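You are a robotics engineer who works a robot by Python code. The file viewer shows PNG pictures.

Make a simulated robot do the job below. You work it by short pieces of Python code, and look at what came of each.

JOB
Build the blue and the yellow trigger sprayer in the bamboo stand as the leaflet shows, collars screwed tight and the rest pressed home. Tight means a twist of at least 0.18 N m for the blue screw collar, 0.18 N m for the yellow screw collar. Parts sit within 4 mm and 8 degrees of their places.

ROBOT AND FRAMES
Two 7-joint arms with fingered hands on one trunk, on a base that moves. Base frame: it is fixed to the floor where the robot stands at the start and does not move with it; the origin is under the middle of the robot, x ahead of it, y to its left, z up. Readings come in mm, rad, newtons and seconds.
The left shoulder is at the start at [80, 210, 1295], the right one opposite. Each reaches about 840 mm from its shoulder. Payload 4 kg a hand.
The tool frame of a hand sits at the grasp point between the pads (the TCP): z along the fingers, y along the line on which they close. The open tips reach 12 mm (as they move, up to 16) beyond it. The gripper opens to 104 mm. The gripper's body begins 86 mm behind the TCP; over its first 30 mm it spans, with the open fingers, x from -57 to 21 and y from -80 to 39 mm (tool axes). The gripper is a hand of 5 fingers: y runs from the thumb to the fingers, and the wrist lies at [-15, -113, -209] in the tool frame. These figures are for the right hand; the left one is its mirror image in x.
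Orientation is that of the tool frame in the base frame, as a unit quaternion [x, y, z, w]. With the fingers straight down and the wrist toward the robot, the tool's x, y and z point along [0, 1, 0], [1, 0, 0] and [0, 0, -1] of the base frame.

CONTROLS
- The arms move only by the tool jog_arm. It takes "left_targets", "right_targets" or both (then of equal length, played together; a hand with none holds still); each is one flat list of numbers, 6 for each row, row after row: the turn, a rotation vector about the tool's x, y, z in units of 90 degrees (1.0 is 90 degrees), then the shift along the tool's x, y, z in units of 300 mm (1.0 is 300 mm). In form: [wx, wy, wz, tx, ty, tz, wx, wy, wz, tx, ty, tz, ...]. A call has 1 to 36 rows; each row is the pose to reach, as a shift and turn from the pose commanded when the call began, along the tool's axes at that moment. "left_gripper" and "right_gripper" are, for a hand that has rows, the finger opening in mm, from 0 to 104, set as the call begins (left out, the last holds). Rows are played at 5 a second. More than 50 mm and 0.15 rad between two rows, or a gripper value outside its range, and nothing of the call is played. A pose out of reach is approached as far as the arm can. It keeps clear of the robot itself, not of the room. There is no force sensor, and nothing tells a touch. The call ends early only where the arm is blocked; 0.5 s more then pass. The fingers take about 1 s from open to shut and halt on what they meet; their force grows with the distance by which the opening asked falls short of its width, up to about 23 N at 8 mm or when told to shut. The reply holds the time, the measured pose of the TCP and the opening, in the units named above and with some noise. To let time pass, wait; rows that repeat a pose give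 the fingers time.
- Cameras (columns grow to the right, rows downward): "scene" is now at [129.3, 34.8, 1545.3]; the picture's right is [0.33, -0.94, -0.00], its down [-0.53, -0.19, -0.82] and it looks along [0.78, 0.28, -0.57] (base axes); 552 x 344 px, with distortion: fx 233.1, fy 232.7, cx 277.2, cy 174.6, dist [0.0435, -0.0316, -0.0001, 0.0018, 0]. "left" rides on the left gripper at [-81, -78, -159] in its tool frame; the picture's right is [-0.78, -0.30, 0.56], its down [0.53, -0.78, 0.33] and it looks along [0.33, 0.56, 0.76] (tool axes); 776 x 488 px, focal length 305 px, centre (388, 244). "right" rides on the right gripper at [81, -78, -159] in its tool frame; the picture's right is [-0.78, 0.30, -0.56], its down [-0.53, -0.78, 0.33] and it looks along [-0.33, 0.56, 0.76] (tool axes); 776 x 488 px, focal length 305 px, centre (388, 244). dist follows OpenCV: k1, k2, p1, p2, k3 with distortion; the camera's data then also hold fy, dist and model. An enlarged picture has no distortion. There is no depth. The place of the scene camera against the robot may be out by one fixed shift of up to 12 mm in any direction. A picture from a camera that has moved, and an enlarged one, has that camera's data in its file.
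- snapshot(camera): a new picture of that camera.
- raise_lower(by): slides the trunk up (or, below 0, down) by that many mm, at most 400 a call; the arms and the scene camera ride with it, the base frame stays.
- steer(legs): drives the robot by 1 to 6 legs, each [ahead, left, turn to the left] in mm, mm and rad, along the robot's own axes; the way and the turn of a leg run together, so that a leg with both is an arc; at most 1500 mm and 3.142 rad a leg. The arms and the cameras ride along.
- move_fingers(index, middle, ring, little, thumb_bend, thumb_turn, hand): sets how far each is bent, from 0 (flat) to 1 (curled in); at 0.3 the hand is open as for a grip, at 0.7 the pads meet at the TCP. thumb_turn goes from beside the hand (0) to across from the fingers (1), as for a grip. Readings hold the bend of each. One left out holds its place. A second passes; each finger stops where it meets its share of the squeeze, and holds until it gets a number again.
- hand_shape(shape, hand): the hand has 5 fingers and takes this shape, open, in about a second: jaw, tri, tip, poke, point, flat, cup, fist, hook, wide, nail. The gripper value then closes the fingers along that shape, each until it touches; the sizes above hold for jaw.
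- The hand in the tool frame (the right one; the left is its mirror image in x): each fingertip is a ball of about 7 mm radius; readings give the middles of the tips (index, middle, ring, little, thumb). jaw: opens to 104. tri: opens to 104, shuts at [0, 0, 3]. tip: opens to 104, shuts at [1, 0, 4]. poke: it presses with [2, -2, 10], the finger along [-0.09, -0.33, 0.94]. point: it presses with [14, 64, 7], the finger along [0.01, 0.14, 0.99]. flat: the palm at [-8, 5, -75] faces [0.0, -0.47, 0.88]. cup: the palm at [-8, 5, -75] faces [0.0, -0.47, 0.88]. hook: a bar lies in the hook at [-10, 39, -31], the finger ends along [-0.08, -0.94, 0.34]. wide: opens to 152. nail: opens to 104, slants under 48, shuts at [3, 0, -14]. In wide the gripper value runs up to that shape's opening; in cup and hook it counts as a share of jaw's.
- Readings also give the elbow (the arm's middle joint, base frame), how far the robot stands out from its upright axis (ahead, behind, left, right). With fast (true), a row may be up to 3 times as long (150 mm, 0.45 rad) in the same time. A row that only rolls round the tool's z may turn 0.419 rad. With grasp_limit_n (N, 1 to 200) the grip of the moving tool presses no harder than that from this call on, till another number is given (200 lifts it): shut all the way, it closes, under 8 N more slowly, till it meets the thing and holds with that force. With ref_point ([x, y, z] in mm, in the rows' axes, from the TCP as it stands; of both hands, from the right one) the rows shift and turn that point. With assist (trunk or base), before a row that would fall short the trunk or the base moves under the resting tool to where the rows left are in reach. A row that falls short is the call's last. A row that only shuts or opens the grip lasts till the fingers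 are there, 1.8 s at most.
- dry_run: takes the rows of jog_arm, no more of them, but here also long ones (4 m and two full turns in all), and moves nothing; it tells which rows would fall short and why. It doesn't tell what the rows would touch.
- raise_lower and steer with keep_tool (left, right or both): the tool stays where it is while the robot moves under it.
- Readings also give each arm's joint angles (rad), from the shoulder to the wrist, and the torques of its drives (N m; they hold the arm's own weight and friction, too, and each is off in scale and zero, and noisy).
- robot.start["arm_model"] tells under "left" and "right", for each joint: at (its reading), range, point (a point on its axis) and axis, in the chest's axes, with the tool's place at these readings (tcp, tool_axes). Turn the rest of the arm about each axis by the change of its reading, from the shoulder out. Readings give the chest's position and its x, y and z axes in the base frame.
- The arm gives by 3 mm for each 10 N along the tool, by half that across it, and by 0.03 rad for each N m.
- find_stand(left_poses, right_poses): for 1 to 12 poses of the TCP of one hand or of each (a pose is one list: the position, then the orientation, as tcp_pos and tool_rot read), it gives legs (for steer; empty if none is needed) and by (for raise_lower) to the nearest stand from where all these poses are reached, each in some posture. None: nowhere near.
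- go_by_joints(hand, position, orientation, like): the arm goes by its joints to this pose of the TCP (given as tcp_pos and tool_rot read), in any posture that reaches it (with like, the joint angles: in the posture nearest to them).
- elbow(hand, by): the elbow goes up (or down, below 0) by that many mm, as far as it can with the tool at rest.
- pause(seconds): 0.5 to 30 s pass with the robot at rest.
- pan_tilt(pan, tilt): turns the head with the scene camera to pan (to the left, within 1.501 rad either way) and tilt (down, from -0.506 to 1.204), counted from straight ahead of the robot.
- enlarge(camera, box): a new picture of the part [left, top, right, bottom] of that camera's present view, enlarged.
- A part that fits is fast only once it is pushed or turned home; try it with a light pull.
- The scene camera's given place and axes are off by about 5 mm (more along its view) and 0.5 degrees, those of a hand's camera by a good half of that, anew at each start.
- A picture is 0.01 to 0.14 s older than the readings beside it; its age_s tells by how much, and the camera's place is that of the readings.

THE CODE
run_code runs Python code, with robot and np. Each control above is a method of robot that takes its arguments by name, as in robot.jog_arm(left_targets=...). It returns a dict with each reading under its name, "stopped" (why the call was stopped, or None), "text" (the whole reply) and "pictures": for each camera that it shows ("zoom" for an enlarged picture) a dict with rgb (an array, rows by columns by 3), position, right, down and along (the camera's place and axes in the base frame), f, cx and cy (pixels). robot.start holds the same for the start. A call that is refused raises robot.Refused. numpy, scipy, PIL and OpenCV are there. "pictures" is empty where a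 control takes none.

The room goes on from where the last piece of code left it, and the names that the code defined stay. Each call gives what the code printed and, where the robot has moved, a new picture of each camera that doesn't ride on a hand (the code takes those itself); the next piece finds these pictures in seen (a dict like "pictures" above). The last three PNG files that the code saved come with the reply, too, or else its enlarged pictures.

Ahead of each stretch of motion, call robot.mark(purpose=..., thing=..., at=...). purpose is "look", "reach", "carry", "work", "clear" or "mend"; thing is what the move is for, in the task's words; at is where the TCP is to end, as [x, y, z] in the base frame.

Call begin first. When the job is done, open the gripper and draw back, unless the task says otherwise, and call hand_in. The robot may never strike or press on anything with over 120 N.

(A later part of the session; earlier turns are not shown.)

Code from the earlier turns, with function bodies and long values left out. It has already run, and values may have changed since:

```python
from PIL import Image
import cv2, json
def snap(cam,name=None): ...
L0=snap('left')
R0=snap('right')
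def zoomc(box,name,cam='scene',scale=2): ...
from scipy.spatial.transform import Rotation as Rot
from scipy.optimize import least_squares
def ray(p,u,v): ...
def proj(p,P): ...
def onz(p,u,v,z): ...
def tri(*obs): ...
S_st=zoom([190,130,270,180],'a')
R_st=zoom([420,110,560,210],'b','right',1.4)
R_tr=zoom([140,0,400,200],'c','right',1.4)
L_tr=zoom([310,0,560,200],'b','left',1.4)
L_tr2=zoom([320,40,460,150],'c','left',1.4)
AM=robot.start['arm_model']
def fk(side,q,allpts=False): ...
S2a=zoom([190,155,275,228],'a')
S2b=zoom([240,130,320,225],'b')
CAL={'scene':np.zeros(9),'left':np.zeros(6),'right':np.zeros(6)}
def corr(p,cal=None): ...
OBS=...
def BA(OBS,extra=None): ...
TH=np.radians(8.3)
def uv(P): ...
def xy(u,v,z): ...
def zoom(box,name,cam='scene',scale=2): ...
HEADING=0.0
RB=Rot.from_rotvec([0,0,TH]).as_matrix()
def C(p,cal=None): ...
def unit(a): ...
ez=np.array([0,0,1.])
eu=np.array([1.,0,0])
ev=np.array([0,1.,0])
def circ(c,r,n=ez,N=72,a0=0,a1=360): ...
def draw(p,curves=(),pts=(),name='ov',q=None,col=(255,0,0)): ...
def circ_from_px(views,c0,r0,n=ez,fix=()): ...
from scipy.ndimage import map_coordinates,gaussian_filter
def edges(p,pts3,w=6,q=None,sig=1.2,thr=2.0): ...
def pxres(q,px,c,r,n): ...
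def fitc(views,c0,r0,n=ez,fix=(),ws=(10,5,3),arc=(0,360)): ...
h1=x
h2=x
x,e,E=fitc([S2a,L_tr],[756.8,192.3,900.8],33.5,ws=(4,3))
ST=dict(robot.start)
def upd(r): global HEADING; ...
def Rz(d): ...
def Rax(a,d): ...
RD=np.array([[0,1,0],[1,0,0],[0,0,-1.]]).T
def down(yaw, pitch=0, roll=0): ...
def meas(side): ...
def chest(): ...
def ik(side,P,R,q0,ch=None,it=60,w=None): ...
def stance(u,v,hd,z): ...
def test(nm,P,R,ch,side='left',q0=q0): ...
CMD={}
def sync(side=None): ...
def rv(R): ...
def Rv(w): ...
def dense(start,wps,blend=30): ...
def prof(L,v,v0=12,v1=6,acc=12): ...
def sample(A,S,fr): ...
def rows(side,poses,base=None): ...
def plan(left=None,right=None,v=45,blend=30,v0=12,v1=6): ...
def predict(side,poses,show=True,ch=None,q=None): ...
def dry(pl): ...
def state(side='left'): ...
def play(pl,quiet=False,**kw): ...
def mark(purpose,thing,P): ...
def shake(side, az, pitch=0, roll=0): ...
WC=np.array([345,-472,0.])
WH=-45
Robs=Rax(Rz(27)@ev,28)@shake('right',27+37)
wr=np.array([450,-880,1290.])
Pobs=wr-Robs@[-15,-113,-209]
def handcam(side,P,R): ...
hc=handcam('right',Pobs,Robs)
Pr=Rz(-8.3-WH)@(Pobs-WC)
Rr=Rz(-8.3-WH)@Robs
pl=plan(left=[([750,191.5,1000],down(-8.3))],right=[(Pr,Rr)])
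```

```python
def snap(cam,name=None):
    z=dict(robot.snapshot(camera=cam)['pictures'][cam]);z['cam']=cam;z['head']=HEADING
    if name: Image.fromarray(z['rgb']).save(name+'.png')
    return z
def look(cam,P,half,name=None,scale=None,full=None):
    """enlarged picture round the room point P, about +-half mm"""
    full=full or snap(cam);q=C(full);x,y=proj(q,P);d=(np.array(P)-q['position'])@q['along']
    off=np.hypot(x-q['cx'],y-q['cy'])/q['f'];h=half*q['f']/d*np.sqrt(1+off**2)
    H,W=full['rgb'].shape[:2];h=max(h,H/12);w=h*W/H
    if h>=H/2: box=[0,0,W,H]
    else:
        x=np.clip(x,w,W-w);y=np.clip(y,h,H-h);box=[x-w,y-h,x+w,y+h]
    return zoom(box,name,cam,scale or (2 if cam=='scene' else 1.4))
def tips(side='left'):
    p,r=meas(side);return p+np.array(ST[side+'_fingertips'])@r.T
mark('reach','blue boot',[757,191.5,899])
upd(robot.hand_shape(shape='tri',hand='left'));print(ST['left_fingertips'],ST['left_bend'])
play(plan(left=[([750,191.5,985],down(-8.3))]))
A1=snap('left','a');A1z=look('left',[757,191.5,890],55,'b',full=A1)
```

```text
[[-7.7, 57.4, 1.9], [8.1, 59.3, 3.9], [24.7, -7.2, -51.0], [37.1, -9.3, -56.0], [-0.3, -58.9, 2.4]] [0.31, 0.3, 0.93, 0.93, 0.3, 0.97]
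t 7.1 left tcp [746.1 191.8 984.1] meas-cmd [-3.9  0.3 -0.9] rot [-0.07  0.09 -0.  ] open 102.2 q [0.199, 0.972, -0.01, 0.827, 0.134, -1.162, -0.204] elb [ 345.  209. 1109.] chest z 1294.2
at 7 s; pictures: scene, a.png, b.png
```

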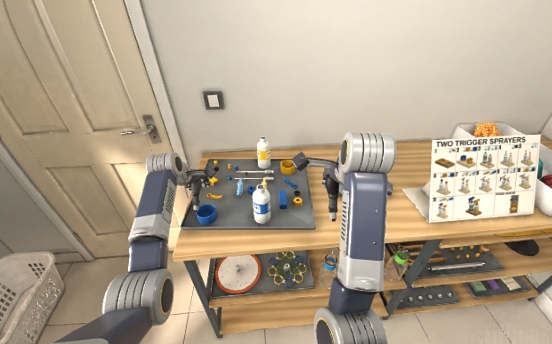

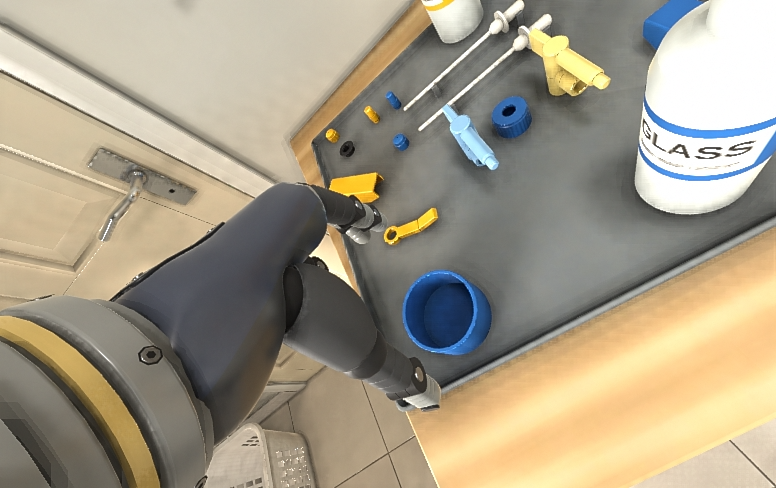

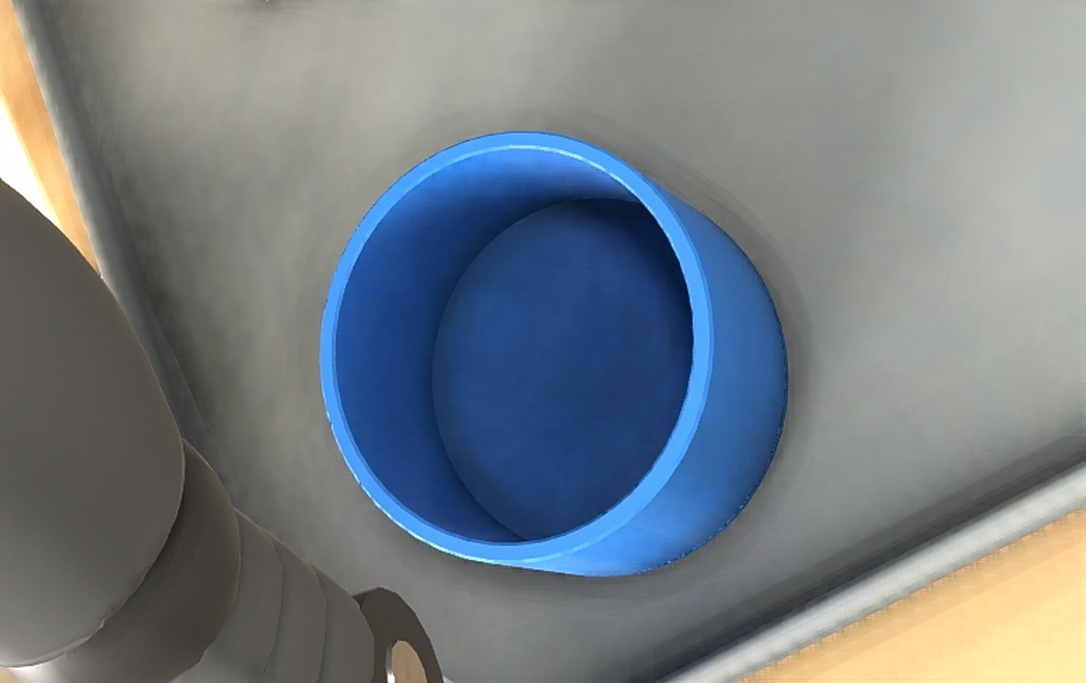

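```python
MOUNT={}
for s,p in (('left',L0),('right',R0)):
    Rt=Rot.from_quat(robot.start[s+'_tool_rot']).as_matrix();M=np.array([p['right'],p['down'],p['along']]).T
    print(s,Rt.T@(p['position']-robot.start[s+'_tcp_pos']),(Rt.T@M).T.tolist())
Rt=Rot.from_quat(ST['left_tool_rot']).as_matrix();M=np.array([A1['right'],A1['down'],A1['along']]).T
print(Rt.T@(A1['position']-ST['left_tcp_pos']),(Rt.T@M).T.tolist())
A1a=zoom([310,80,440,162],'a','left',1.4)
A1b=zoom([420,70,550,180],'b','left',1.4)
A1c=zoom([485,0,620,100],'c','left',1.4)
A1d=zoom([320,165,450,250],None,'left',1.4)
```

```text
left [ -80.7  -76.9 -158.5] [[-0.7774000000000002, -0.2962000000000001, 0.5549000000000001], [0.5332000000000001, -0.7782000000000002, 0.33180000000000004], [0.3335000000000001, 0.5538000000000001, 0.7630000000000002]]
right [  81.21  -77.99 -160.  ] [[-0.7756181653819301, 0.29530401543082563, -0.5579000000000001], [-0.5338001022861557, -0.7785552650899552, 0.3299000000000001], [-0.336982843994634, 0.5536242524070711, 0.7615000000000002]]
[ -81.12  -76.52 -158.38] [[-0.7758134946618933, -0.29701349466189325, 0.556818548082973], [0.5349674284959773, -0.7776325715040228, 0.33064389331188687], [0.3347787441019747, 0.5541787441019749, 0.7620441601922179]]
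at 7 s; pictures: a.png, b.png, c.png
```

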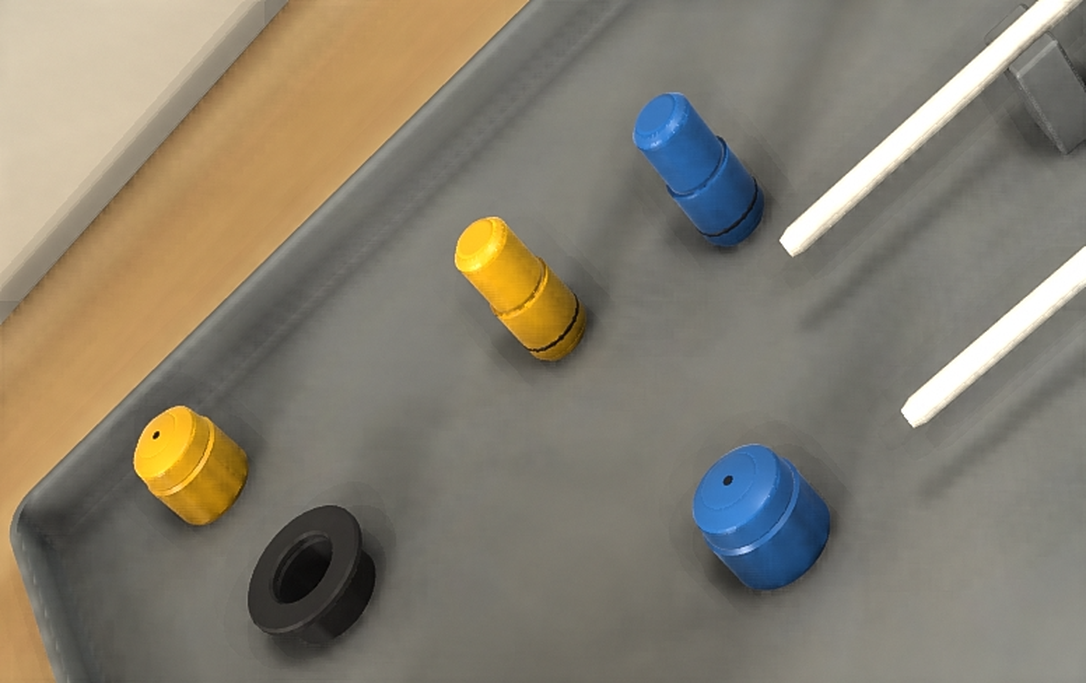

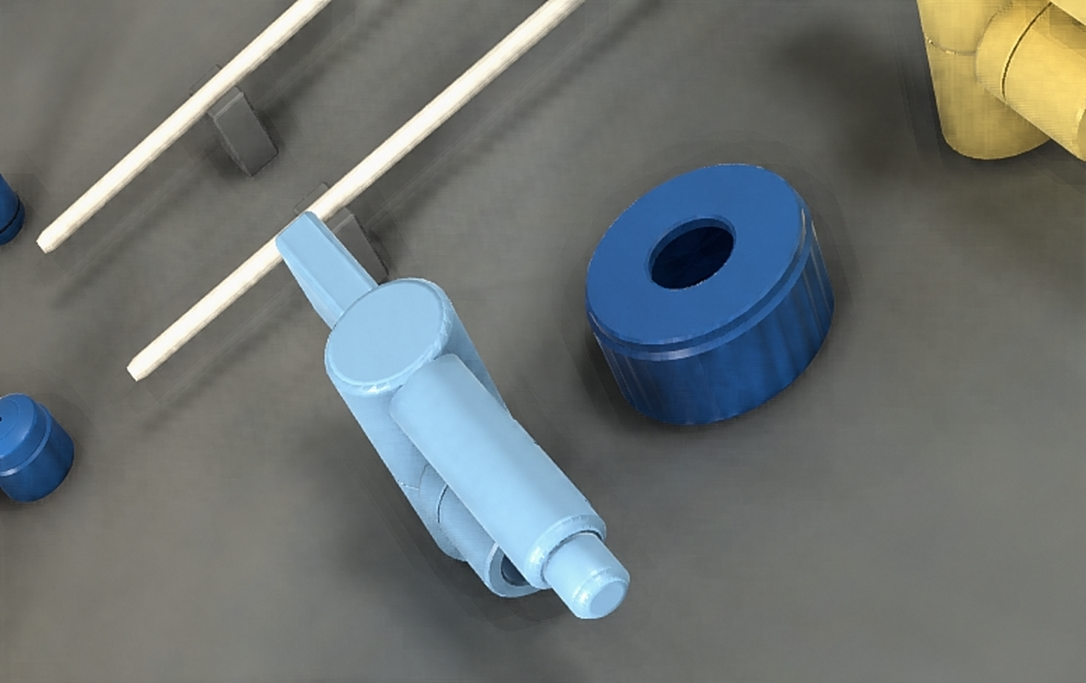

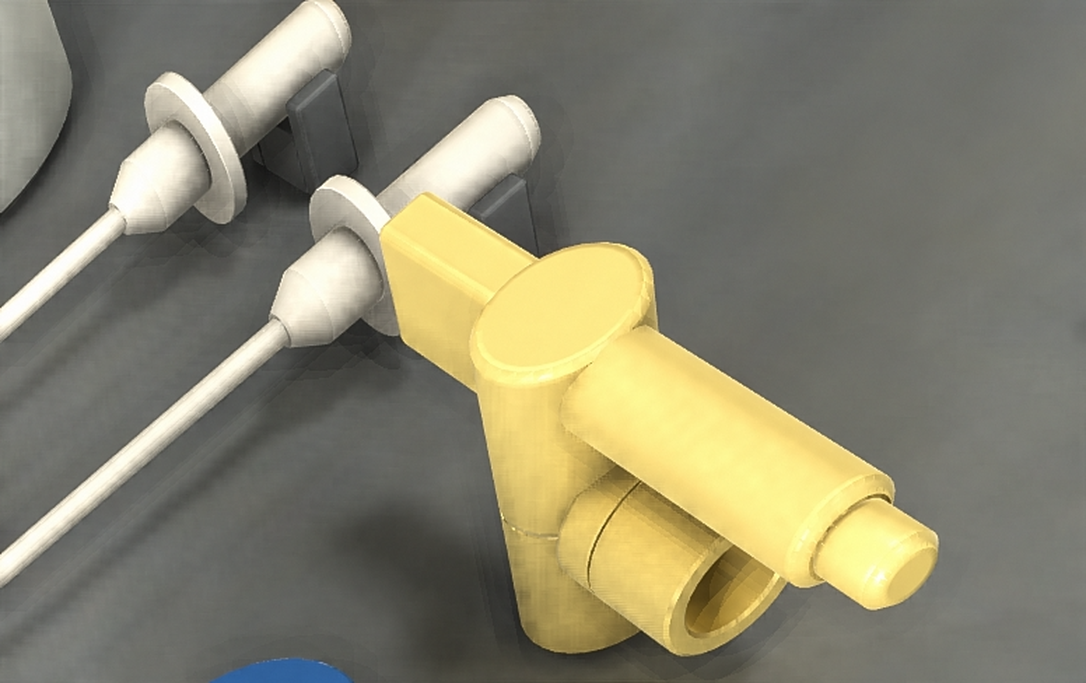

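```python
OBS['ynoz'].append((A1a,156,435));OBS['bnoz'].append((A1a,728,480));OBS['gasL'].append((A1a,304,568))
OBS['ftip'].append((A1a,786,249));OBS['ntip'].append((A1a,908,420))
OBS['ypis']=[(S2a,518,88),(L_tr2,348,149),(A1a,476,241)];OBS['bpis']=[(S2a,588,100),(L_tr2,436,82),(A1a,655,117)]
OBS['bcollar'].append((A1b,690,252));OBS['bbtop'].append((A1b,386,330));OBS['bbnoz'].append((A1b,604,599))
OBS['ybtop']=[(S2a,849,268),(R_tr,514,285),(A1c,560,306)]
OBS['bboot'].append((A1z,518,345))
def extra(X): return [(X[a][2]-X[b][2])/.5 for a,b in [('gasL','gasR'),('bcollar','ycollar'),('ytrig','btrig'),('yboot','bboot'),('ynoz','bnoz'),('st1','st2'),('st1','sth'),('ypis','bpis'),('ybtop','bbtop'),('ftip','ntip')]]+[X['tile'][2]]
cal,X,s=BA(OBS,extra)
print(cal,s.cost)
for n in X: print(n,uv(X[n]),[np.round(proj(corr(p,cal),X[n])-[u,v],1).tolist() for p,u,v in OBS[n]])
CAL.update(cal)
xo,e,E=fitc([A1z],uv(X['bboot']),35.2,fix=(2,),ws=(6,4,3));print(xo,e)
xi,e,E=fitc([A1z],uv(X['bboot']),32.5,fix=(2,),ws=(6,4,3));print(xi,e)
xb,e,E=fitc([A1z],[xi[0],xi[1],863],xi[3],fix=(0,1,3),arc=(-10,100));print(xb,e)
xf,e,E=fitc([A1z],[xo[0],xo[1],861],xo[3],fix=(0,1,3),arc=(160,280));print(xf,e)
draw(A1z,[circ(x[:3],x[3]) for x in (xo,xi,xb,xf)],name='a');
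```

```text
{'scene': array([-0.1 , -0.14,  0.2 , -0.55,  0.6 , -1.94,  3.46, -2.18, -0.05]), 'left': array([-0.29, -0.03, -0.02,  0.49,  1.07, -0.81]), 'right': array([-0.01, -0.12, -0.03,  0.29, -0.85, -0.45])} 20.77630229496531
bcollar [884.82  26.36 882.89] [[0.6, 0.7], [-0.2, -0.6], [-0.3, 0.2], [0.0, -0.1]]
ftip [1012.97   96.36  879.07] [[0.4, -0.1], [0.5, -0.3], [-1.0, 0.4], [0.3, 0.0], [-0.5, -0.1]]
ntip [963.12 101.34 879.13] [[0.2, -0.0], [0.6, -0.3], [-0.3, 0.7], [0.3, -1.0], [-0.5, 0.3]]
bbtop [888.36  72.08 913.56] [[-0.0, -1.3], [-1.8, -0.6], [1.1, -0.4], [1.1, 1.1]]
bbnoz [826.94  78.87 906.26] [[-1.2, -0.8], [0.3, 1.4], [-1.1, 0.8], [0.2, -1.3]]
ynoz [1113.48  202.12  878.52] [[-1.6, -0.1], [0.1, -0.9], [0.3, 0.1]]
bnoz [983.13 126.53 878.62] [[0.4, -0.1], [0.7, 0.5], [-0.3, -0.1]]
gasL [1061.63  193.96  869.32] [[0.2, -0.2], [-0.1, -0.3], [0.7, 0.4], [-0.2, 0.2]]
ytrig [871.59 203.19 873.09] [[-1.0, -1.5], [1.2, 0.3]]
ycollar [ 795.46 -158.46  882.85] [[0.7, -0.1], [-0.1, 0.6], [-2.3, -0.3]]
gasR [ 853.89 -165.05  869.35] [[0.3, 0.5], [0.5, -0.7], [-0.1, 1.2]]
btrig [ 892.4  -161.76  873.09] [[0.8, -0.2], [-0.7, -0.2]]
bmouth [ 733.8   -13.54 1019.22] [[0.4, 0.8], [0.1, -0.6], [-0.1, -0.3]]
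bs1 [851.02 -89.97 888.74] [[-0.6, -0.5], [0.1, 0.6]]
bs2 [ 852.45 -116.66  885.24] [[0.5, 0.3], [-0.2, -0.4]]
bs3 [770.01 -82.84 891.26] [[-0.4, -0.2], [0.2, 0.3]]
st1 [1080.54 -704.22  886.31] [[0.3, 1.5], [1.2, -0.9]]
st2 [1188.78 -705.59  886.25] [[-1.4, -1.5], [-0.3, 2.1]]
sth [1134.21 -646.78  886.41] [[1.0, -0.0], [-0.7, -0.7]]
yboot [1022.11 -146.5   902.53] [[0.6, 0.8], [0.1, -0.8]]
bboot [753.25 192.58 902.53] [[1.0, 1.2], [0.9, -1.3], [-1.0, 0.3]]
tile [340.66  15.24  -0.06] [[0.7, -0.3], [-0.8, -0.9]]
ypis [1066.81  132.04  886.39] [[0.5, 1.5], [-0.5, 1.0], [-0.1, -0.7]]
bpis [1053.28   96.71  886.33] [[-0.5, 1.1], [-2.4, 0.7], [0.8, -0.7]]
ybtop [878.17 -27.19 913.66] [[-0.7, -1.0], [1.7, -0.3], [0.3, 0.6]]
[752.25 192.82 902.53  35.  ] 1.17
[754.21 193.03 902.53  32.81] 1.25
[754.21 193.03 867.36  32.81] 0.64
[752.25 192.82 862.78  35.  ] 1.62
at 7 s; pictures: a.png
```

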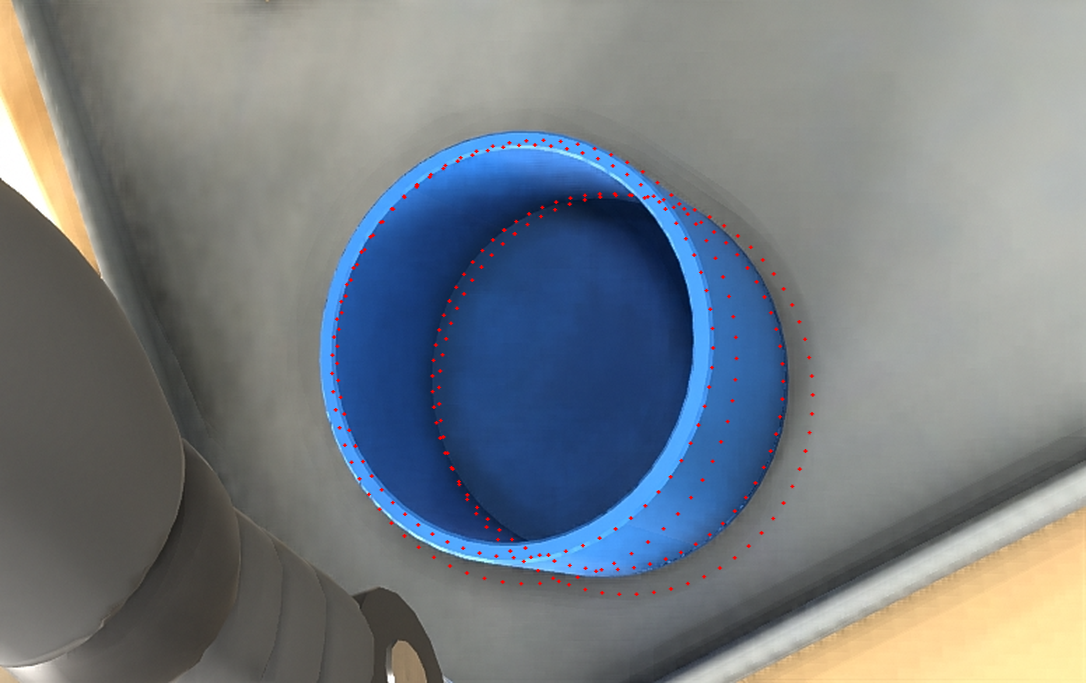

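```python
OBS.pop('bboot');OBS.pop('yboot')
def extra(X): return [(X[a][2]-X[b][2])/.5 for a,b in [('gasL','gasR'),('bcollar','ycollar'),('ytrig','btrig'),('ynoz','bnoz'),('st1','st2'),('st1','sth'),('ypis','bpis'),('ybtop','bbtop'),('ftip','ntip')]]+[X['tile'][2]]
cal,X,s=BA(OBS,extra);CAL.update(cal);print(cal,s.cost)
PT={n:uv(X[n]) for n in X}
for n in X: print(n,PT[n])
x,e=circ_from_px([(A1z,[(518,131),(420,163),(340,268),(320,365),(345,465),(420,540),(520,562),(620,525),(690,440),(712,330),(690,235),(610,155)]),
  (S2a,[(318,465),(250,482),(208,545),(225,580),(280,594),(350,574),(393,515),(372,476)])],[755,192,901],35);print(x,e)
xo,e,E=fitc([A1z,S2a],x[:3],x[3],ws=(3,2));print(xo,e)
xi,e,E=fitc([A1z],xo[:3],xo[3]-2.5,fix=(2,),ws=(4,3));print(xi,e)
xb,e,E=fitc([A1z],[xi[0],xi[1],864],xi[3],fix=(0,1,3),arc=(-10,100));print(xb,e)
xf,e,E=fitc([A1z],[xo[0],xo[1],861],xo[3],fix=(0,1,3),arc=(180,260));print(xf,e)
draw(A1z,[circ(x[:3],x[3]) for x in (xo,xi,xb,xf)],name='a');
```

```text
{'scene': array([-0.12, -0.1 ,  0.22, -0.55,  0.45, -1.76,  3.59, -1.48,  0.13]), 'left': array([-0.27, -0.05, -0.03,  0.88,  0.98, -1.01]), 'right': array([-0.04, -0.12, -0.01,  0.08, -1.05, -0.46])} 18.71534281119741
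bcollar [884.25  26.23 883.48]
ftip [1012.44   96.08  879.51]
ntip [962.61 101.06 879.58]
bbtop [887.82  71.85 914.05]
bbnoz [826.46  78.63 906.79]
ynoz [1112.94  201.75  878.95]
bnoz [982.63 126.22 879.05]
gasL [1061.25  193.62  869.67]
ytrig [871.21 202.91 873.55]
ycollar [ 794.94 -158.28  883.44]
gasR [ 853.51 -164.96  869.69]
btrig [ 891.87 -161.66  873.54]
bmouth [ 733.77  -13.48 1019.37]
bs1 [850.34 -89.92 889.43]
bs2 [ 851.63 -116.56  886.05]
bs3 [769.59 -82.76 891.82]
st1 [1080.48 -704.58  885.93]
st2 [1188.7  -705.99  885.87]
sth [1134.2  -647.15  886.03]
tile [340.74  15.3   -0.02]
ypis [1066.22  131.74  886.85]
bpis [1052.69   96.44  886.79]
ybtop [877.65 -27.25 914.15]
[755.87 193.74 902.06  34.73] 0.4681169571721008
[756.1  194.09 901.32  34.74] 0.46
[756.11 194.03 901.32  31.73] 0.36
[756.11 194.03 865.24  31.73] 0.15
[756.1  194.09 863.14  34.74] 0.19
at 7 s; pictures: a.png
```

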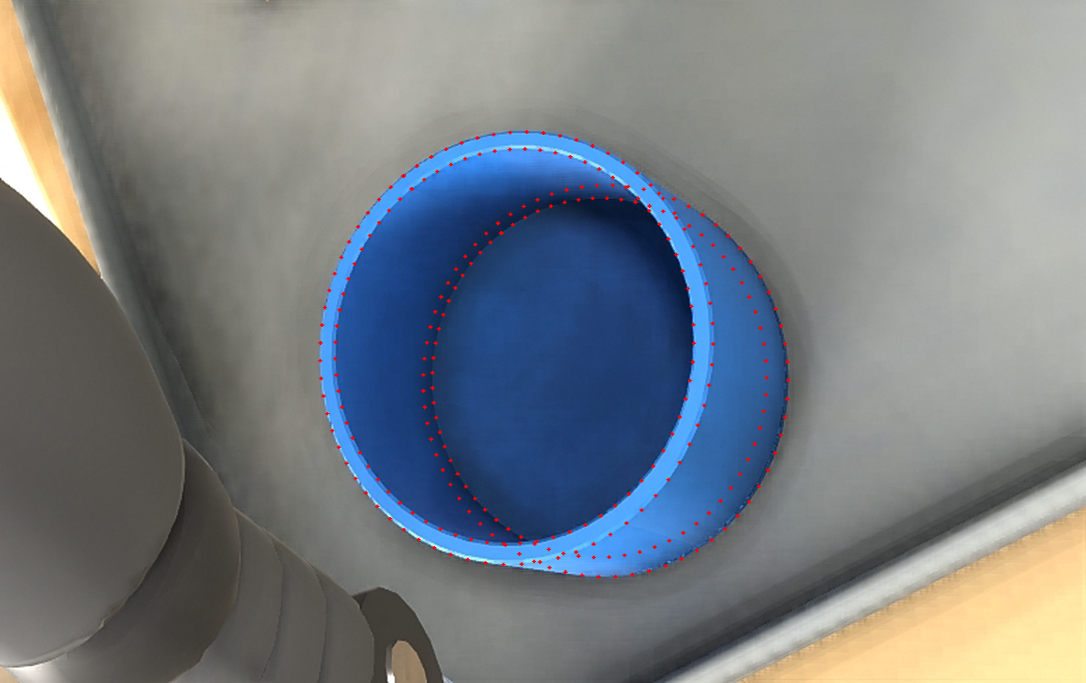

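```python
sync('left')
play(plan(left=[([756.1,194.1,930],down(-8.3)),([756.1,194.1,900.5],down(-8.3))],v=30,blend=15),left_gripper=92)
print(ST['left_fingertips'])
A2=snap('left','a');A2z=look('left',[756,194,895],55,'b',full=A2)
x,e,E=fitc([A2z],xo[:3],xo[3],fix=(2,));print(x,e)
x,e,E=fitc([A2z],xo[:3],xo[3],fix=(3,));print(x,e)
```

```text
t 8.6 left tcp [757.3 191.9 901. ] meas-cmd [ 1.2 -2.2  0.5] rot [-0.07  0.09 -0.  ] open 92.6 q [0.195, 0.96, -0.002, 0.567, 0.154, -0.894, -0.251] elb [ 344.  209. 1105.] chest z 1294.3
[[-7.6, 53.0, 4.3], [8.6, 54.0, 4.2], [25.4, -8.1, -54.7], [36.8, -8.5, -61.3], [0.7, -53.9, 3.5]]
[756.4  194.56 901.32  33.47] 0.81
[759.76 197.22 895.31  34.74] 0.81
at 9 s; pictures: scene, a.png, b.png
```

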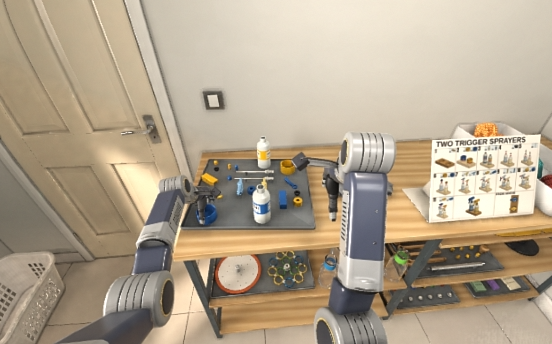

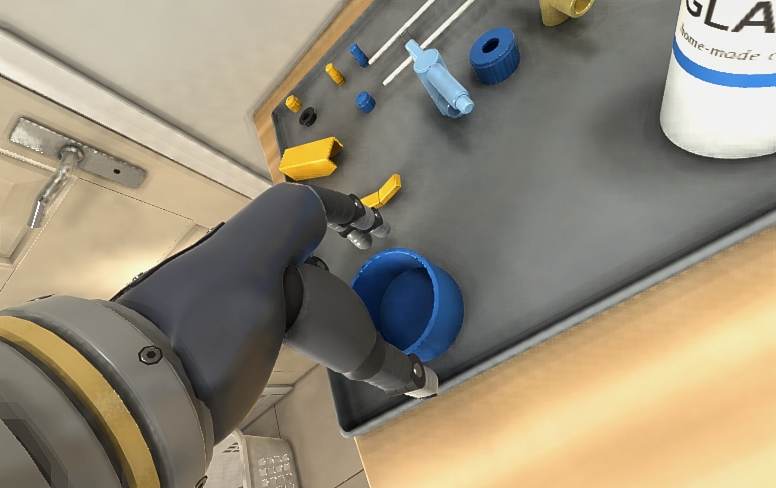

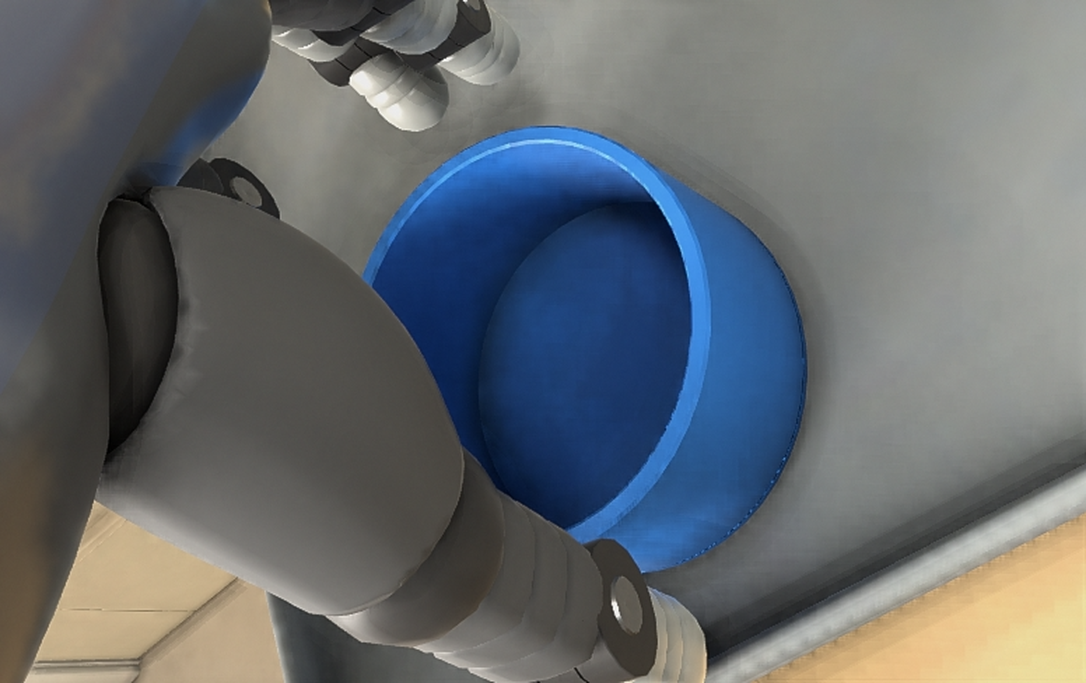

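```python
x,e=circ_from_px([(A2z,[(545,126),(460,155),(400,215),(366,275),(640,160),(690,225),(711,310),(700,400),(660,480),(600,535)])],xo[:3],xo[3],fix=(2,));print(x,e)
x,e,E=fitc([A2z],x[:3],x[3],fix=(2,),ws=(4,3));print(x,e)
x2,e,E=fitc([A2z],x[:3],x[3]-3,fix=(2,),ws=(4,3));print(x2,e)
def camtool(p):
    Rt=Rot.from_quat(ST[p['cam']+'_tool_rot']).as_matrix();M=np.array([p['right'],p['down'],p['along']]).T
    return Rt.T@(p['position']-ST[p['cam']+'_tcp_pos']),Rt.T@M
print(camtool(A2))
print(ST['text'])
draw(A2z,[circ(x[:3],x[3]),circ(x2[:3],x2[3])],tips(),name='a');
```

```text
[757.17 195.43 901.32  34.72] 0.20856362527749864
[757.63 195.74 901.32  35.05] 0.32
[757.58 195.86 901.32  32.05] 0.21
(array([ -79.62,  -77.62, -158.78]), array([[-0.78,  0.54,  0.33],
       [-0.3 , -0.78,  0.56],
       [ 0.56,  0.33,  0.76]]))
t: 8.6
left_tcp_pos: [721.7, 299.2, 901.0]
left_tool_rot: [0.707, 0.707, -0.001, 0.0]
left_opening: 92.6
left_shape: tri
left_bend: [0.35, 0.34, 0.95, 0.96, 0.34, 0.98]
left_fingertips: [[-7.6, 53.0, 4.3], [8.6, 54.0, 4.2], [25.4, -8.1, -54.7], [36.8, -8.5, -61.3], [0.7, -53.9, 3.5]]
left_joint angles: [0.195, 0.96, -0.002, 0.567, 0.154, -0.894, -0.251]
left_joint torques: [0.12, 15.5, 0.93, 6.24, 0.18, 0.61, 0.13]
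left_elbow: [309.9, 256.9, 1105.1]
right_tcp_pos: [564.5, -105.0, 1129.1]
right_tool_rot: [0.707, 0.708, -0.001, 0.0]
right_opening: 103.9
right_shape: jaw
right_bend: [0.3, 0.3, 0.3, 0.3, 0.3, 0.97]
right_fingertips: [[7.4, 57.8, 3.3], [-11.0, 59.1, 3.7], [-27.2, 58.7, 0.1], [-43.4, 57.2, -19.2], [-0.1, -58.6, 1.6]]
right_joint angles: [-0.466, 0.899, 0.311, 1.639, -0.367, -1.829, -0.033]
right_joint torques: [0.48, 15.29, -0.47, 4.01, 0.06, 0.56, -0.12]
right_elbow: [274.7, -102.5, 1095.9]
left joints allow a turn about the tool's z of: [0.524, -1.047]
trunk travel left (down, up): [-670.0, 170.0]
robot x, y, heading: [-0.3, -1.6, -0.0]
stands out: [797.0, 270.0, 361.0, 296.0]
chest position: [4.5, 0.8, 1294.3]
chest axes: [[1.0, 0.0, -0.0034], [0.0, 1.0, -0.0007], [0.0034, 0.0007, 1.0]]
head pan, tilt: [0.051, 0.66]
at 9 s; pictures: a.png
```

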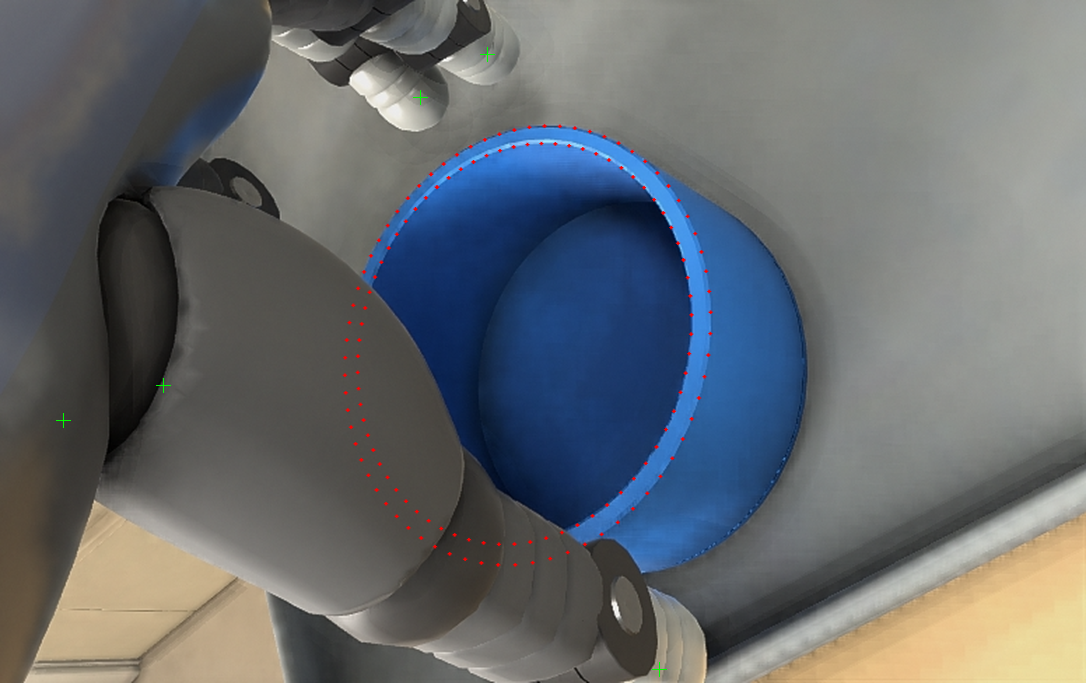

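```python
A2a=zoom([275,45,405,127],'a','left',1.4)
A2b=zoom([390,20,540,125],'b','left',1.4)
q=C(A2a);print({n:proj(q,PT[n]).round() for n in ('ynoz','bnoz','gasL','ftip','ntip','ypis','bpis')})
q=C(A2b);print({n:proj(q,PT[n]).round() for n in ('bcollar','bbtop','bbnoz')})
```

```text
{'ynoz': array([126., 458.]), 'bnoz': array([722., 429.]), 'gasL': array([278., 596.]), 'ftip': array([801., 161.]), 'ntip': array([924., 334.]), 'ypis': array([460., 188.]), 'bpis': array([660.,  23.])}
{'bcollar': array([720., 170.]), 'bbtop': array([302., 260.]), 'bbnoz': array([579., 574.])}
at 9 s; pictures: a.png, b.png
```

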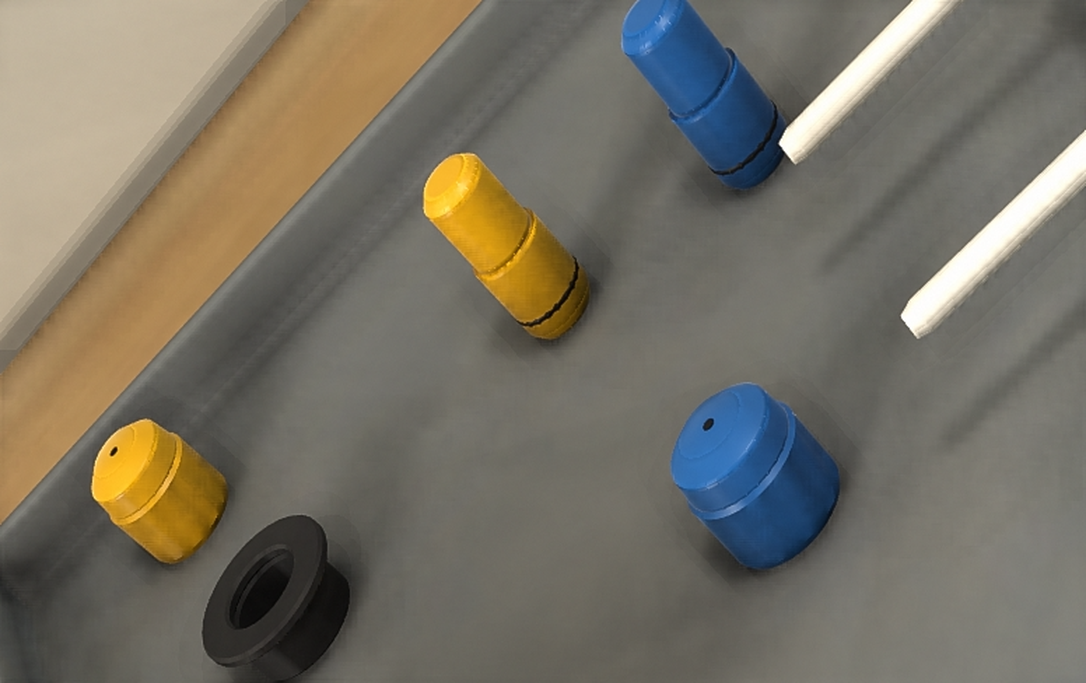

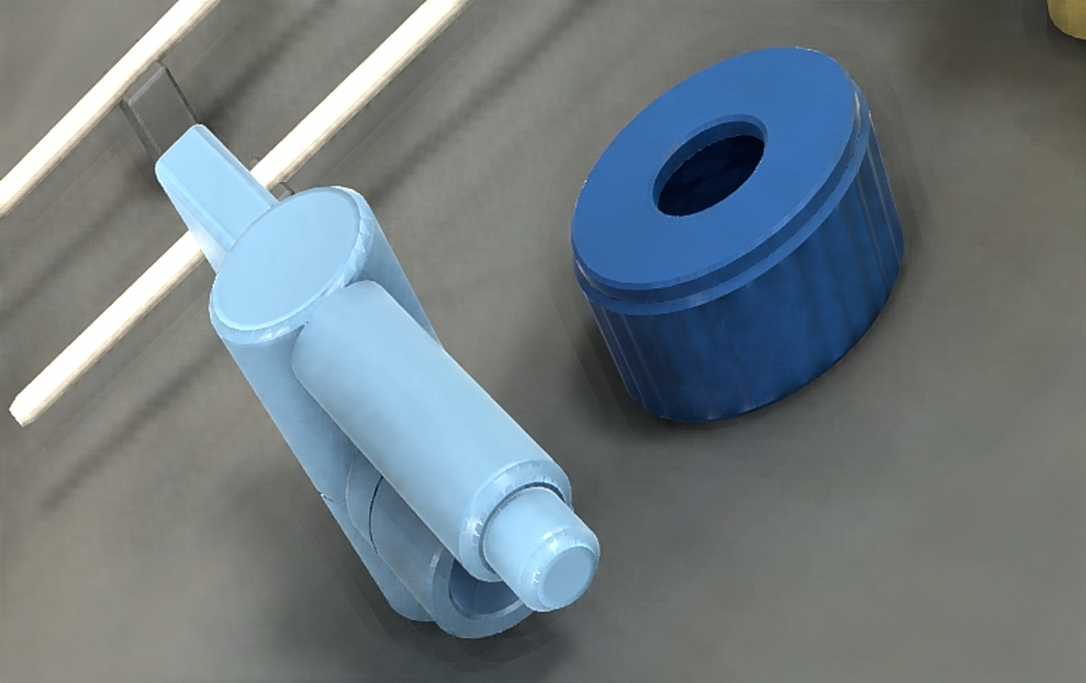

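```python
for n,u,v in [('ynoz',113,451),('bnoz',708,424),('gasL',263,589),('ftip',787,154),('ntip',909,328),('ypis',445,180)]: OBS[n].append((A2a,u,v))
for n,u,v in [('bcollar',710,165),('bbtop',291,258),('bbnoz',567,571)]: OBS[n].append((A2b,u,v))
cal,X,s=BA(OBS,extra);print(cal,s.cost)
for n in X: print(n,uv(X[n]),[np.round(proj(corr(p,cal),X[n])-[u,v],1).tolist() for p,u,v in OBS[n]])
for p in (L0,A1,A1a,A2,A2a): print(p['position'],p['right'].tolist(),p['along'].tolist(),p['f'],p['cx'],p['cy'])
```

```text
{'scene': array([-0.01, -0.05,  0.42,  1.82,  1.03, -2.91,  6.19,  3.31, -1.17]), 'left': array([-0.14, -0.5 ,  0.27,  1.61, -0.14, -3.04]), 'right': array([ 0.17, -0.16,  0.14, -0.5 , -0.95, -1.53])} 40.52184252124941
bcollar [881.8   27.08 888.84] [[1.0, 1.1], [0.1, -0.3], [-1.9, 1.4], [-0.7, -0.2], [1.0, -0.3]]
ftip [1006.54   95.92  887.63] [[0.2, -0.3], [0.8, -0.5], [-1.2, -0.0], [0.1, 0.3], [-1.7, -0.2], [1.1, 0.1]]
ntip [957.43 101.01 887.61] [[0.1, -0.3], [0.3, -1.0], [-0.8, -0.2], [-0.0, -0.9], [-1.9, 0.7], [1.7, -0.2]]
bbtop [884.93  72.09 919.49] [[0.9, -0.5], [-2.3, 1.1], [1.9, 0.5], [0.2, 2.6], [0.2, -1.2]]
bbnoz [824.25  78.97 912.31] [[0.0, -0.5], [-1.0, 1.6], [-0.4, 0.9], [-0.2, 0.0], [0.4, -0.7]]
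ynoz [1105.45  199.37  888.59] [[-0.9, -1.2], [2.2, -2.4], [-1.4, -0.5], [1.0, 1.6]]
bnoz [975.52 125.67 888.37] [[0.1, -0.0], [1.1, -0.8], [-0.9, 1.8], [0.1, -1.1]]
gasL [1052.22  191.25  880.64] [[0.6, -1.0], [1.6, -3.1], [0.5, 0.2], [-1.7, 0.7], [0.6, 0.7]]
ytrig [867.44 202.06 881.46] [[-1.0, -1.6], [1.3, 0.3]]
ycollar [ 792.55 -155.62  888.79] [[0.7, -0.5], [-0.1, 0.8], [-2.6, -0.1]]
gasR [ 845.41 -161.31  880.63] [[0.4, -0.4], [0.3, 0.2], [-0.9, 1.2]]
btrig [ 886.29 -158.6   881.45] [[0.5, -0.7], [-0.7, 0.2]]
bmouth [ 733.03  -12.08 1022.33] [[0.6, 1.7], [0.2, -1.6], [0.7, -0.0]]
bs1 [847.83 -87.92 894.7 ] [[-0.7, -0.6], [0.1, 0.7]]
bs2 [ 849.57 -114.38  890.81] [[0.3, 0.2], [-0.1, -0.3]]
bs3 [768.32 -80.77 896.15] [[-0.3, -0.2], [0.1, 0.2]]
st1 [1085.24 -706.13  884.58] [[0.5, 2.0], [1.3, -1.3]]
st2 [1194.69 -708.18  884.52] [[-1.5, -1.3], [-0.2, 2.0]]
sth [1139.78 -648.84  884.68] [[1.1, 0.2], [-0.6, -1.0]]
tile [346.09  21.79  -0.11] [[1.7, -0.5], [-1.6, -2.4]]
ypis [1057.38  130.71  896.62] [[0.2, 1.6], [0.6, -0.1], [-1.5, -0.6], [0.7, 0.3]]
bpis [1043.49   96.16  896.47] [[-1.3, 1.8], [-1.7, -0.1], [0.6, -0.7]]
ybtop [874.25 -25.54 919.4 ] [[-1.4, 0.3], [0.4, 0.2], [0.1, -0.2]]
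[ 344.5  218.9 1231.5] [-0.2962, -0.7774, -0.5549] [0.5538, 0.3335, -0.763] 305.1 388.0 244.0
[ 634.3  216.6 1142.7] [-0.2978, -0.7766, -0.5553] [0.5531, 0.3337, -0.7633] 305.1 388.0 244.0
[ 634.3  216.6 1142.7] [-0.2978, -0.7766, -0.5553] [0.5531, 0.3337, -0.7633] 2542.3999999999996 651.7599999999999 1366.6
[ 644.3  219.8 1060. ] [-0.2973, -0.7758, -0.5564] [0.5563, 0.3329, -0.7615] 305.1 388.0 244.0
[ 644.3  219.8 1060. ] [-0.2973, -0.7758, -0.5564] [0.5563, 0.3329, -0.7615] 2542.3999999999996 943.38 1658.2199999999998
at 9 s; pictures: none, as the robot has not moved
```

```python
R1=snap('right');print(R0['position'],R1['position'],np.degrees(rv(np.array([R0[k] for k in('right','down','along')])@np.array([R1[k] for k in('right','down','along')]).T)))
R1t=zoom([140,0,400,200],None,'right',1.4)
def shift(a,b):
    g=lambda p:cv2.cvtColor(p['rgb'],cv2.COLOR_RGB2GRAY).astype(np.float32)
    return cv2.phaseCorrelate(g(a),g(b),cv2.createHanningWindow(g(a).shape[::-1],cv2.CV_32F))
print(shift(R_tr,R1t),R1t['f'],proj(C(R1t),PT['ybtop'])-proj(C(R_tr),PT['ybtop']))
S3=zoom([240,130,320,225],None)
print(S2b['position'],S3['position'],shift(S2b,S3),proj(C(S3),PT['ybtop'])-proj(C(S2b),PT['ybtop']))
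r=robot.dry_run(left_targets=[0,0,0,0,0,0]);print(r)
```

```text
[ 486.4  -23.6 1289.4] [ 486.5  -23.6 1289.4] [ 0.  0. -0.]
((0.6050684351929476, 0.17645077063758663), 1.078512542197145) 1042.3 [-0.16  0.12]
[ 132.4    6.  1539.2] [ 133.7    6.  1539. ] ((0.7249844039515665, 0.08415267988584674), 0.9206433342827691) [ 0.   -0.27]
{'stopped': None, 'text': 'every row is in reach\nleft fingertips at the last pose, as now bent (base frame): [[776.0, 292.0, 898.0], [777.0, 309.0, 898.0], [716.0, 325.0, 957.0], [714.0, 337.0, 963.0], [669.0, 300.0, 899.0]]', 'every row is in reach': '', 'left fingertips at the last pose, as now bent (base frame)': [[776.0, 292.0, 898.0], [777.0, 309.0, 898.0], [716.0, 325.0, 957.0], [714.0, 337.0, 963.0], [669.0, 300.0, 899.0]], 'pictures': {}}
at 9 s; pictures: scene, 061_zoom.png, 062_zoom.png
```

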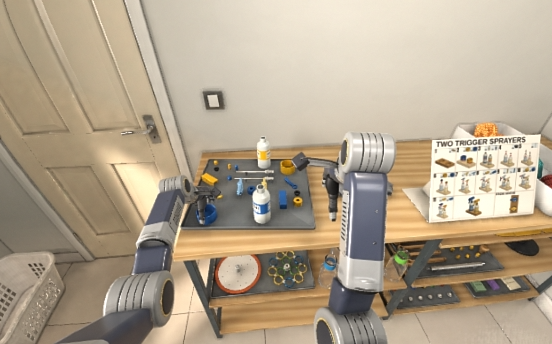

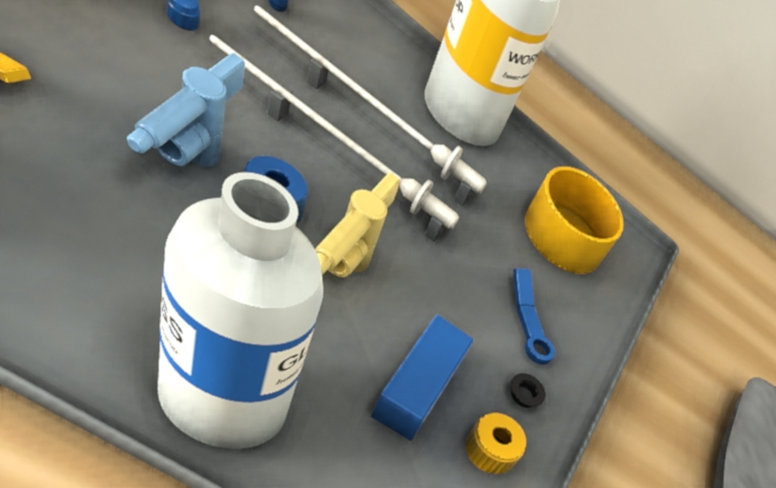

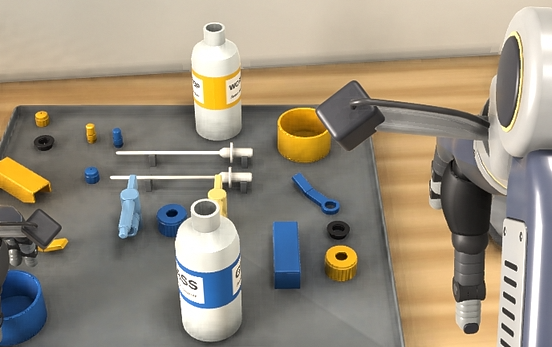

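```python
sift=cv2.SIFT_create(contrastThreshold=0.015)
def feats(p):
    if '_k' not in p:
        g=cv2.cvtColor(p['rgb'],cv2.COLOR_RGB2GRAY);sc=2 if g.shape[1]<800 else 1
        k,d=sift.detectAndCompute(cv2.resize(g,None,fx=sc,fy=sc,interpolation=cv2.INTER_CUBIC),None)
        p['_k']=(np.array([x.pt for x in k])-0.25+.5)/sc-.5;p['_d']=d
    return p['_k'],p['_d']
def match(a,b,ratio=.75):
    ka,da=feats(a);kb,db=feats(b);m=cv2.BFMatcher().knnMatch(da,db,k=2)
    g=[(x.queryIdx,x.trainIdx) for x,y in m if x.distance<ratio*y.distance]
    return ka[[i for i,j in g]],kb[[j for i,j in g]]
def dirs(q,px):
    d=np.outer((px[:,0]-q['cx'])/q['f'],q['right'])+np.outer((px[:,1]-q['cy'])/q['f'],q['down'])+q['along']
    return d/np.linalg.norm(d,axis=1)[:,None]
def epi(a,b,cal=None):
    pa,pb=match(a,b);k=np.linalg.norm(pa-pb,axis=1)>3;pa,pb=pa[k],pb[k]
    qa,qb=C(a,cal),C(b,cal);da,db=dirs(qa,pa),dirs(qb,pb);t=qb['position']-qa['position']
    def res(x):
        n=np.cross(t+x[3:],da);n/=np.linalg.norm(n,axis=1)[:,None]
        return np.degrees((n*(db@Rv(np.radians(x[:3])).T)).sum(1))
    r0=res(np.zeros(6));k=abs(r0)<.8
    print(len(pa),k.sum(),'median abs',np.median(abs(r0[k])),'mean',np.median(r0[k]))
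    s=least_squares(lambda x:np.r_[res(x)[k]/.04,x[3:]/3],np.zeros(6),loss='cauchy');cov=np.linalg.inv(s.jac.T@s.jac)
    print(s.x,np.sqrt(np.diag(cov)),np.median(abs(res(s.x)[k])))
Z0={'left':np.zeros(6)}
epi(A1,A2,Z0);epi(L0,A1,Z0);epi(L0,A2,Z0)
print([p['age_s'] for p in (L0,L_tr2,A1,A1z,A1a,A1b,A2,A2z,A2a,A2b)])
```

```text
270 153 median abs 0.2066817169444052 mean -0.10045290346032384
[-0.48  0.45 -0.31 -0.49  3.14  0.03] [0.05 0.02 0.01 0.37 0.23 2.98] 0.09003344755949218
250 68 median abs 0.23496519163270024 mean 0.024333611867569507
[-0.08 -0.08  0.14  0.15 -0.79  0.95] [0.04 0.04 0.05 2.88 0.62 0.94] 0.2239252714896443
244 45 median abs 0.14534355355859177 mean 0.06224589087653973
[-0.61 -0.1  -0.19 -0.3   1.73 -0.9 ] [0.1  0.07 0.06 2.7  0.64 1.63] 0.07794677586467738
[0.043, 0.043, 0.015, 0.015, 0.015, 0.015, 0.02, 0.02, 0.02, 0.02]
at 9 s; pictures: none, as the robot has not moved
```

```python
MT={'left':np.array([-80.8,-77.0,-158.6]),'right':np.array([81.,-78,-159.5])}
MR={'left':np.array([[-0.7763,-0.2966,0.5562],[0.5346,-0.7779,0.3308],[0.3344,0.5544,0.7621]]).T}
MR['right']=np.array([[-0.7763,0.2966,-0.5562],[-0.5346,-0.7779,0.3308],[-0.3344,0.5544,0.7621]]).T
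for s in MR: u_,_,v_=np.linalg.svd(MR[s]);MR[s]=u_@v_
def toolof(p):
    M=np.array([p['right'],p['down'],p['along']]).T;u_,_,v_=np.linalg.svd(M);R=u_@v_@MR[p['cam']].T
    return RB.T@(p['position']-R@MT[p['cam']]),RB.T@R
print(toolof(A2))
def grip(w,side='left',n=1,d=(0,0,0),**kw):
    p,r=CMD[side];return play({side:[(p+np.array(d,float),r)]*n},**{side+'_gripper':w},**kw)
grip(0);print(ST['left_fingertips'],ST['left_joint torques'])
A3=snap('left');A3z=look('left',[756,194,895],55,'a',full=A3);print(toolof(A3)[0])
```

```text
(array([757.55, 193.02, 901.49]), array([[ 0.15,  0.99,  0.  ],
       [ 0.99, -0.15, -0.  ],
       [-0.  ,  0.  , -1.  ]]))
t 10.5 left tcp [757.2 192.  901. ] meas-cmd [ 1.1 -2.1  0.5] rot [-0.07  0.09 -0.  ] open 61.1 q [0.195, 0.958, -0.002, 0.567, 0.152, -0.894, -0.25] elb [ 340.  208. 1110.] chest z 1294.3
[[-9.3, 36.8, 3.6], [8.8, 36.6, 4.4], [24.8, -7.7, -59.9], [36.0, -8.9, -66.1], [-0.6, -39.6, 2.4]] [0.14, 15.99, 0.72, 6.27, 0.24, 0.7, 0.11]
[757.53 193.15 901.49]
at 11 s; pictures: scene, a.png
```

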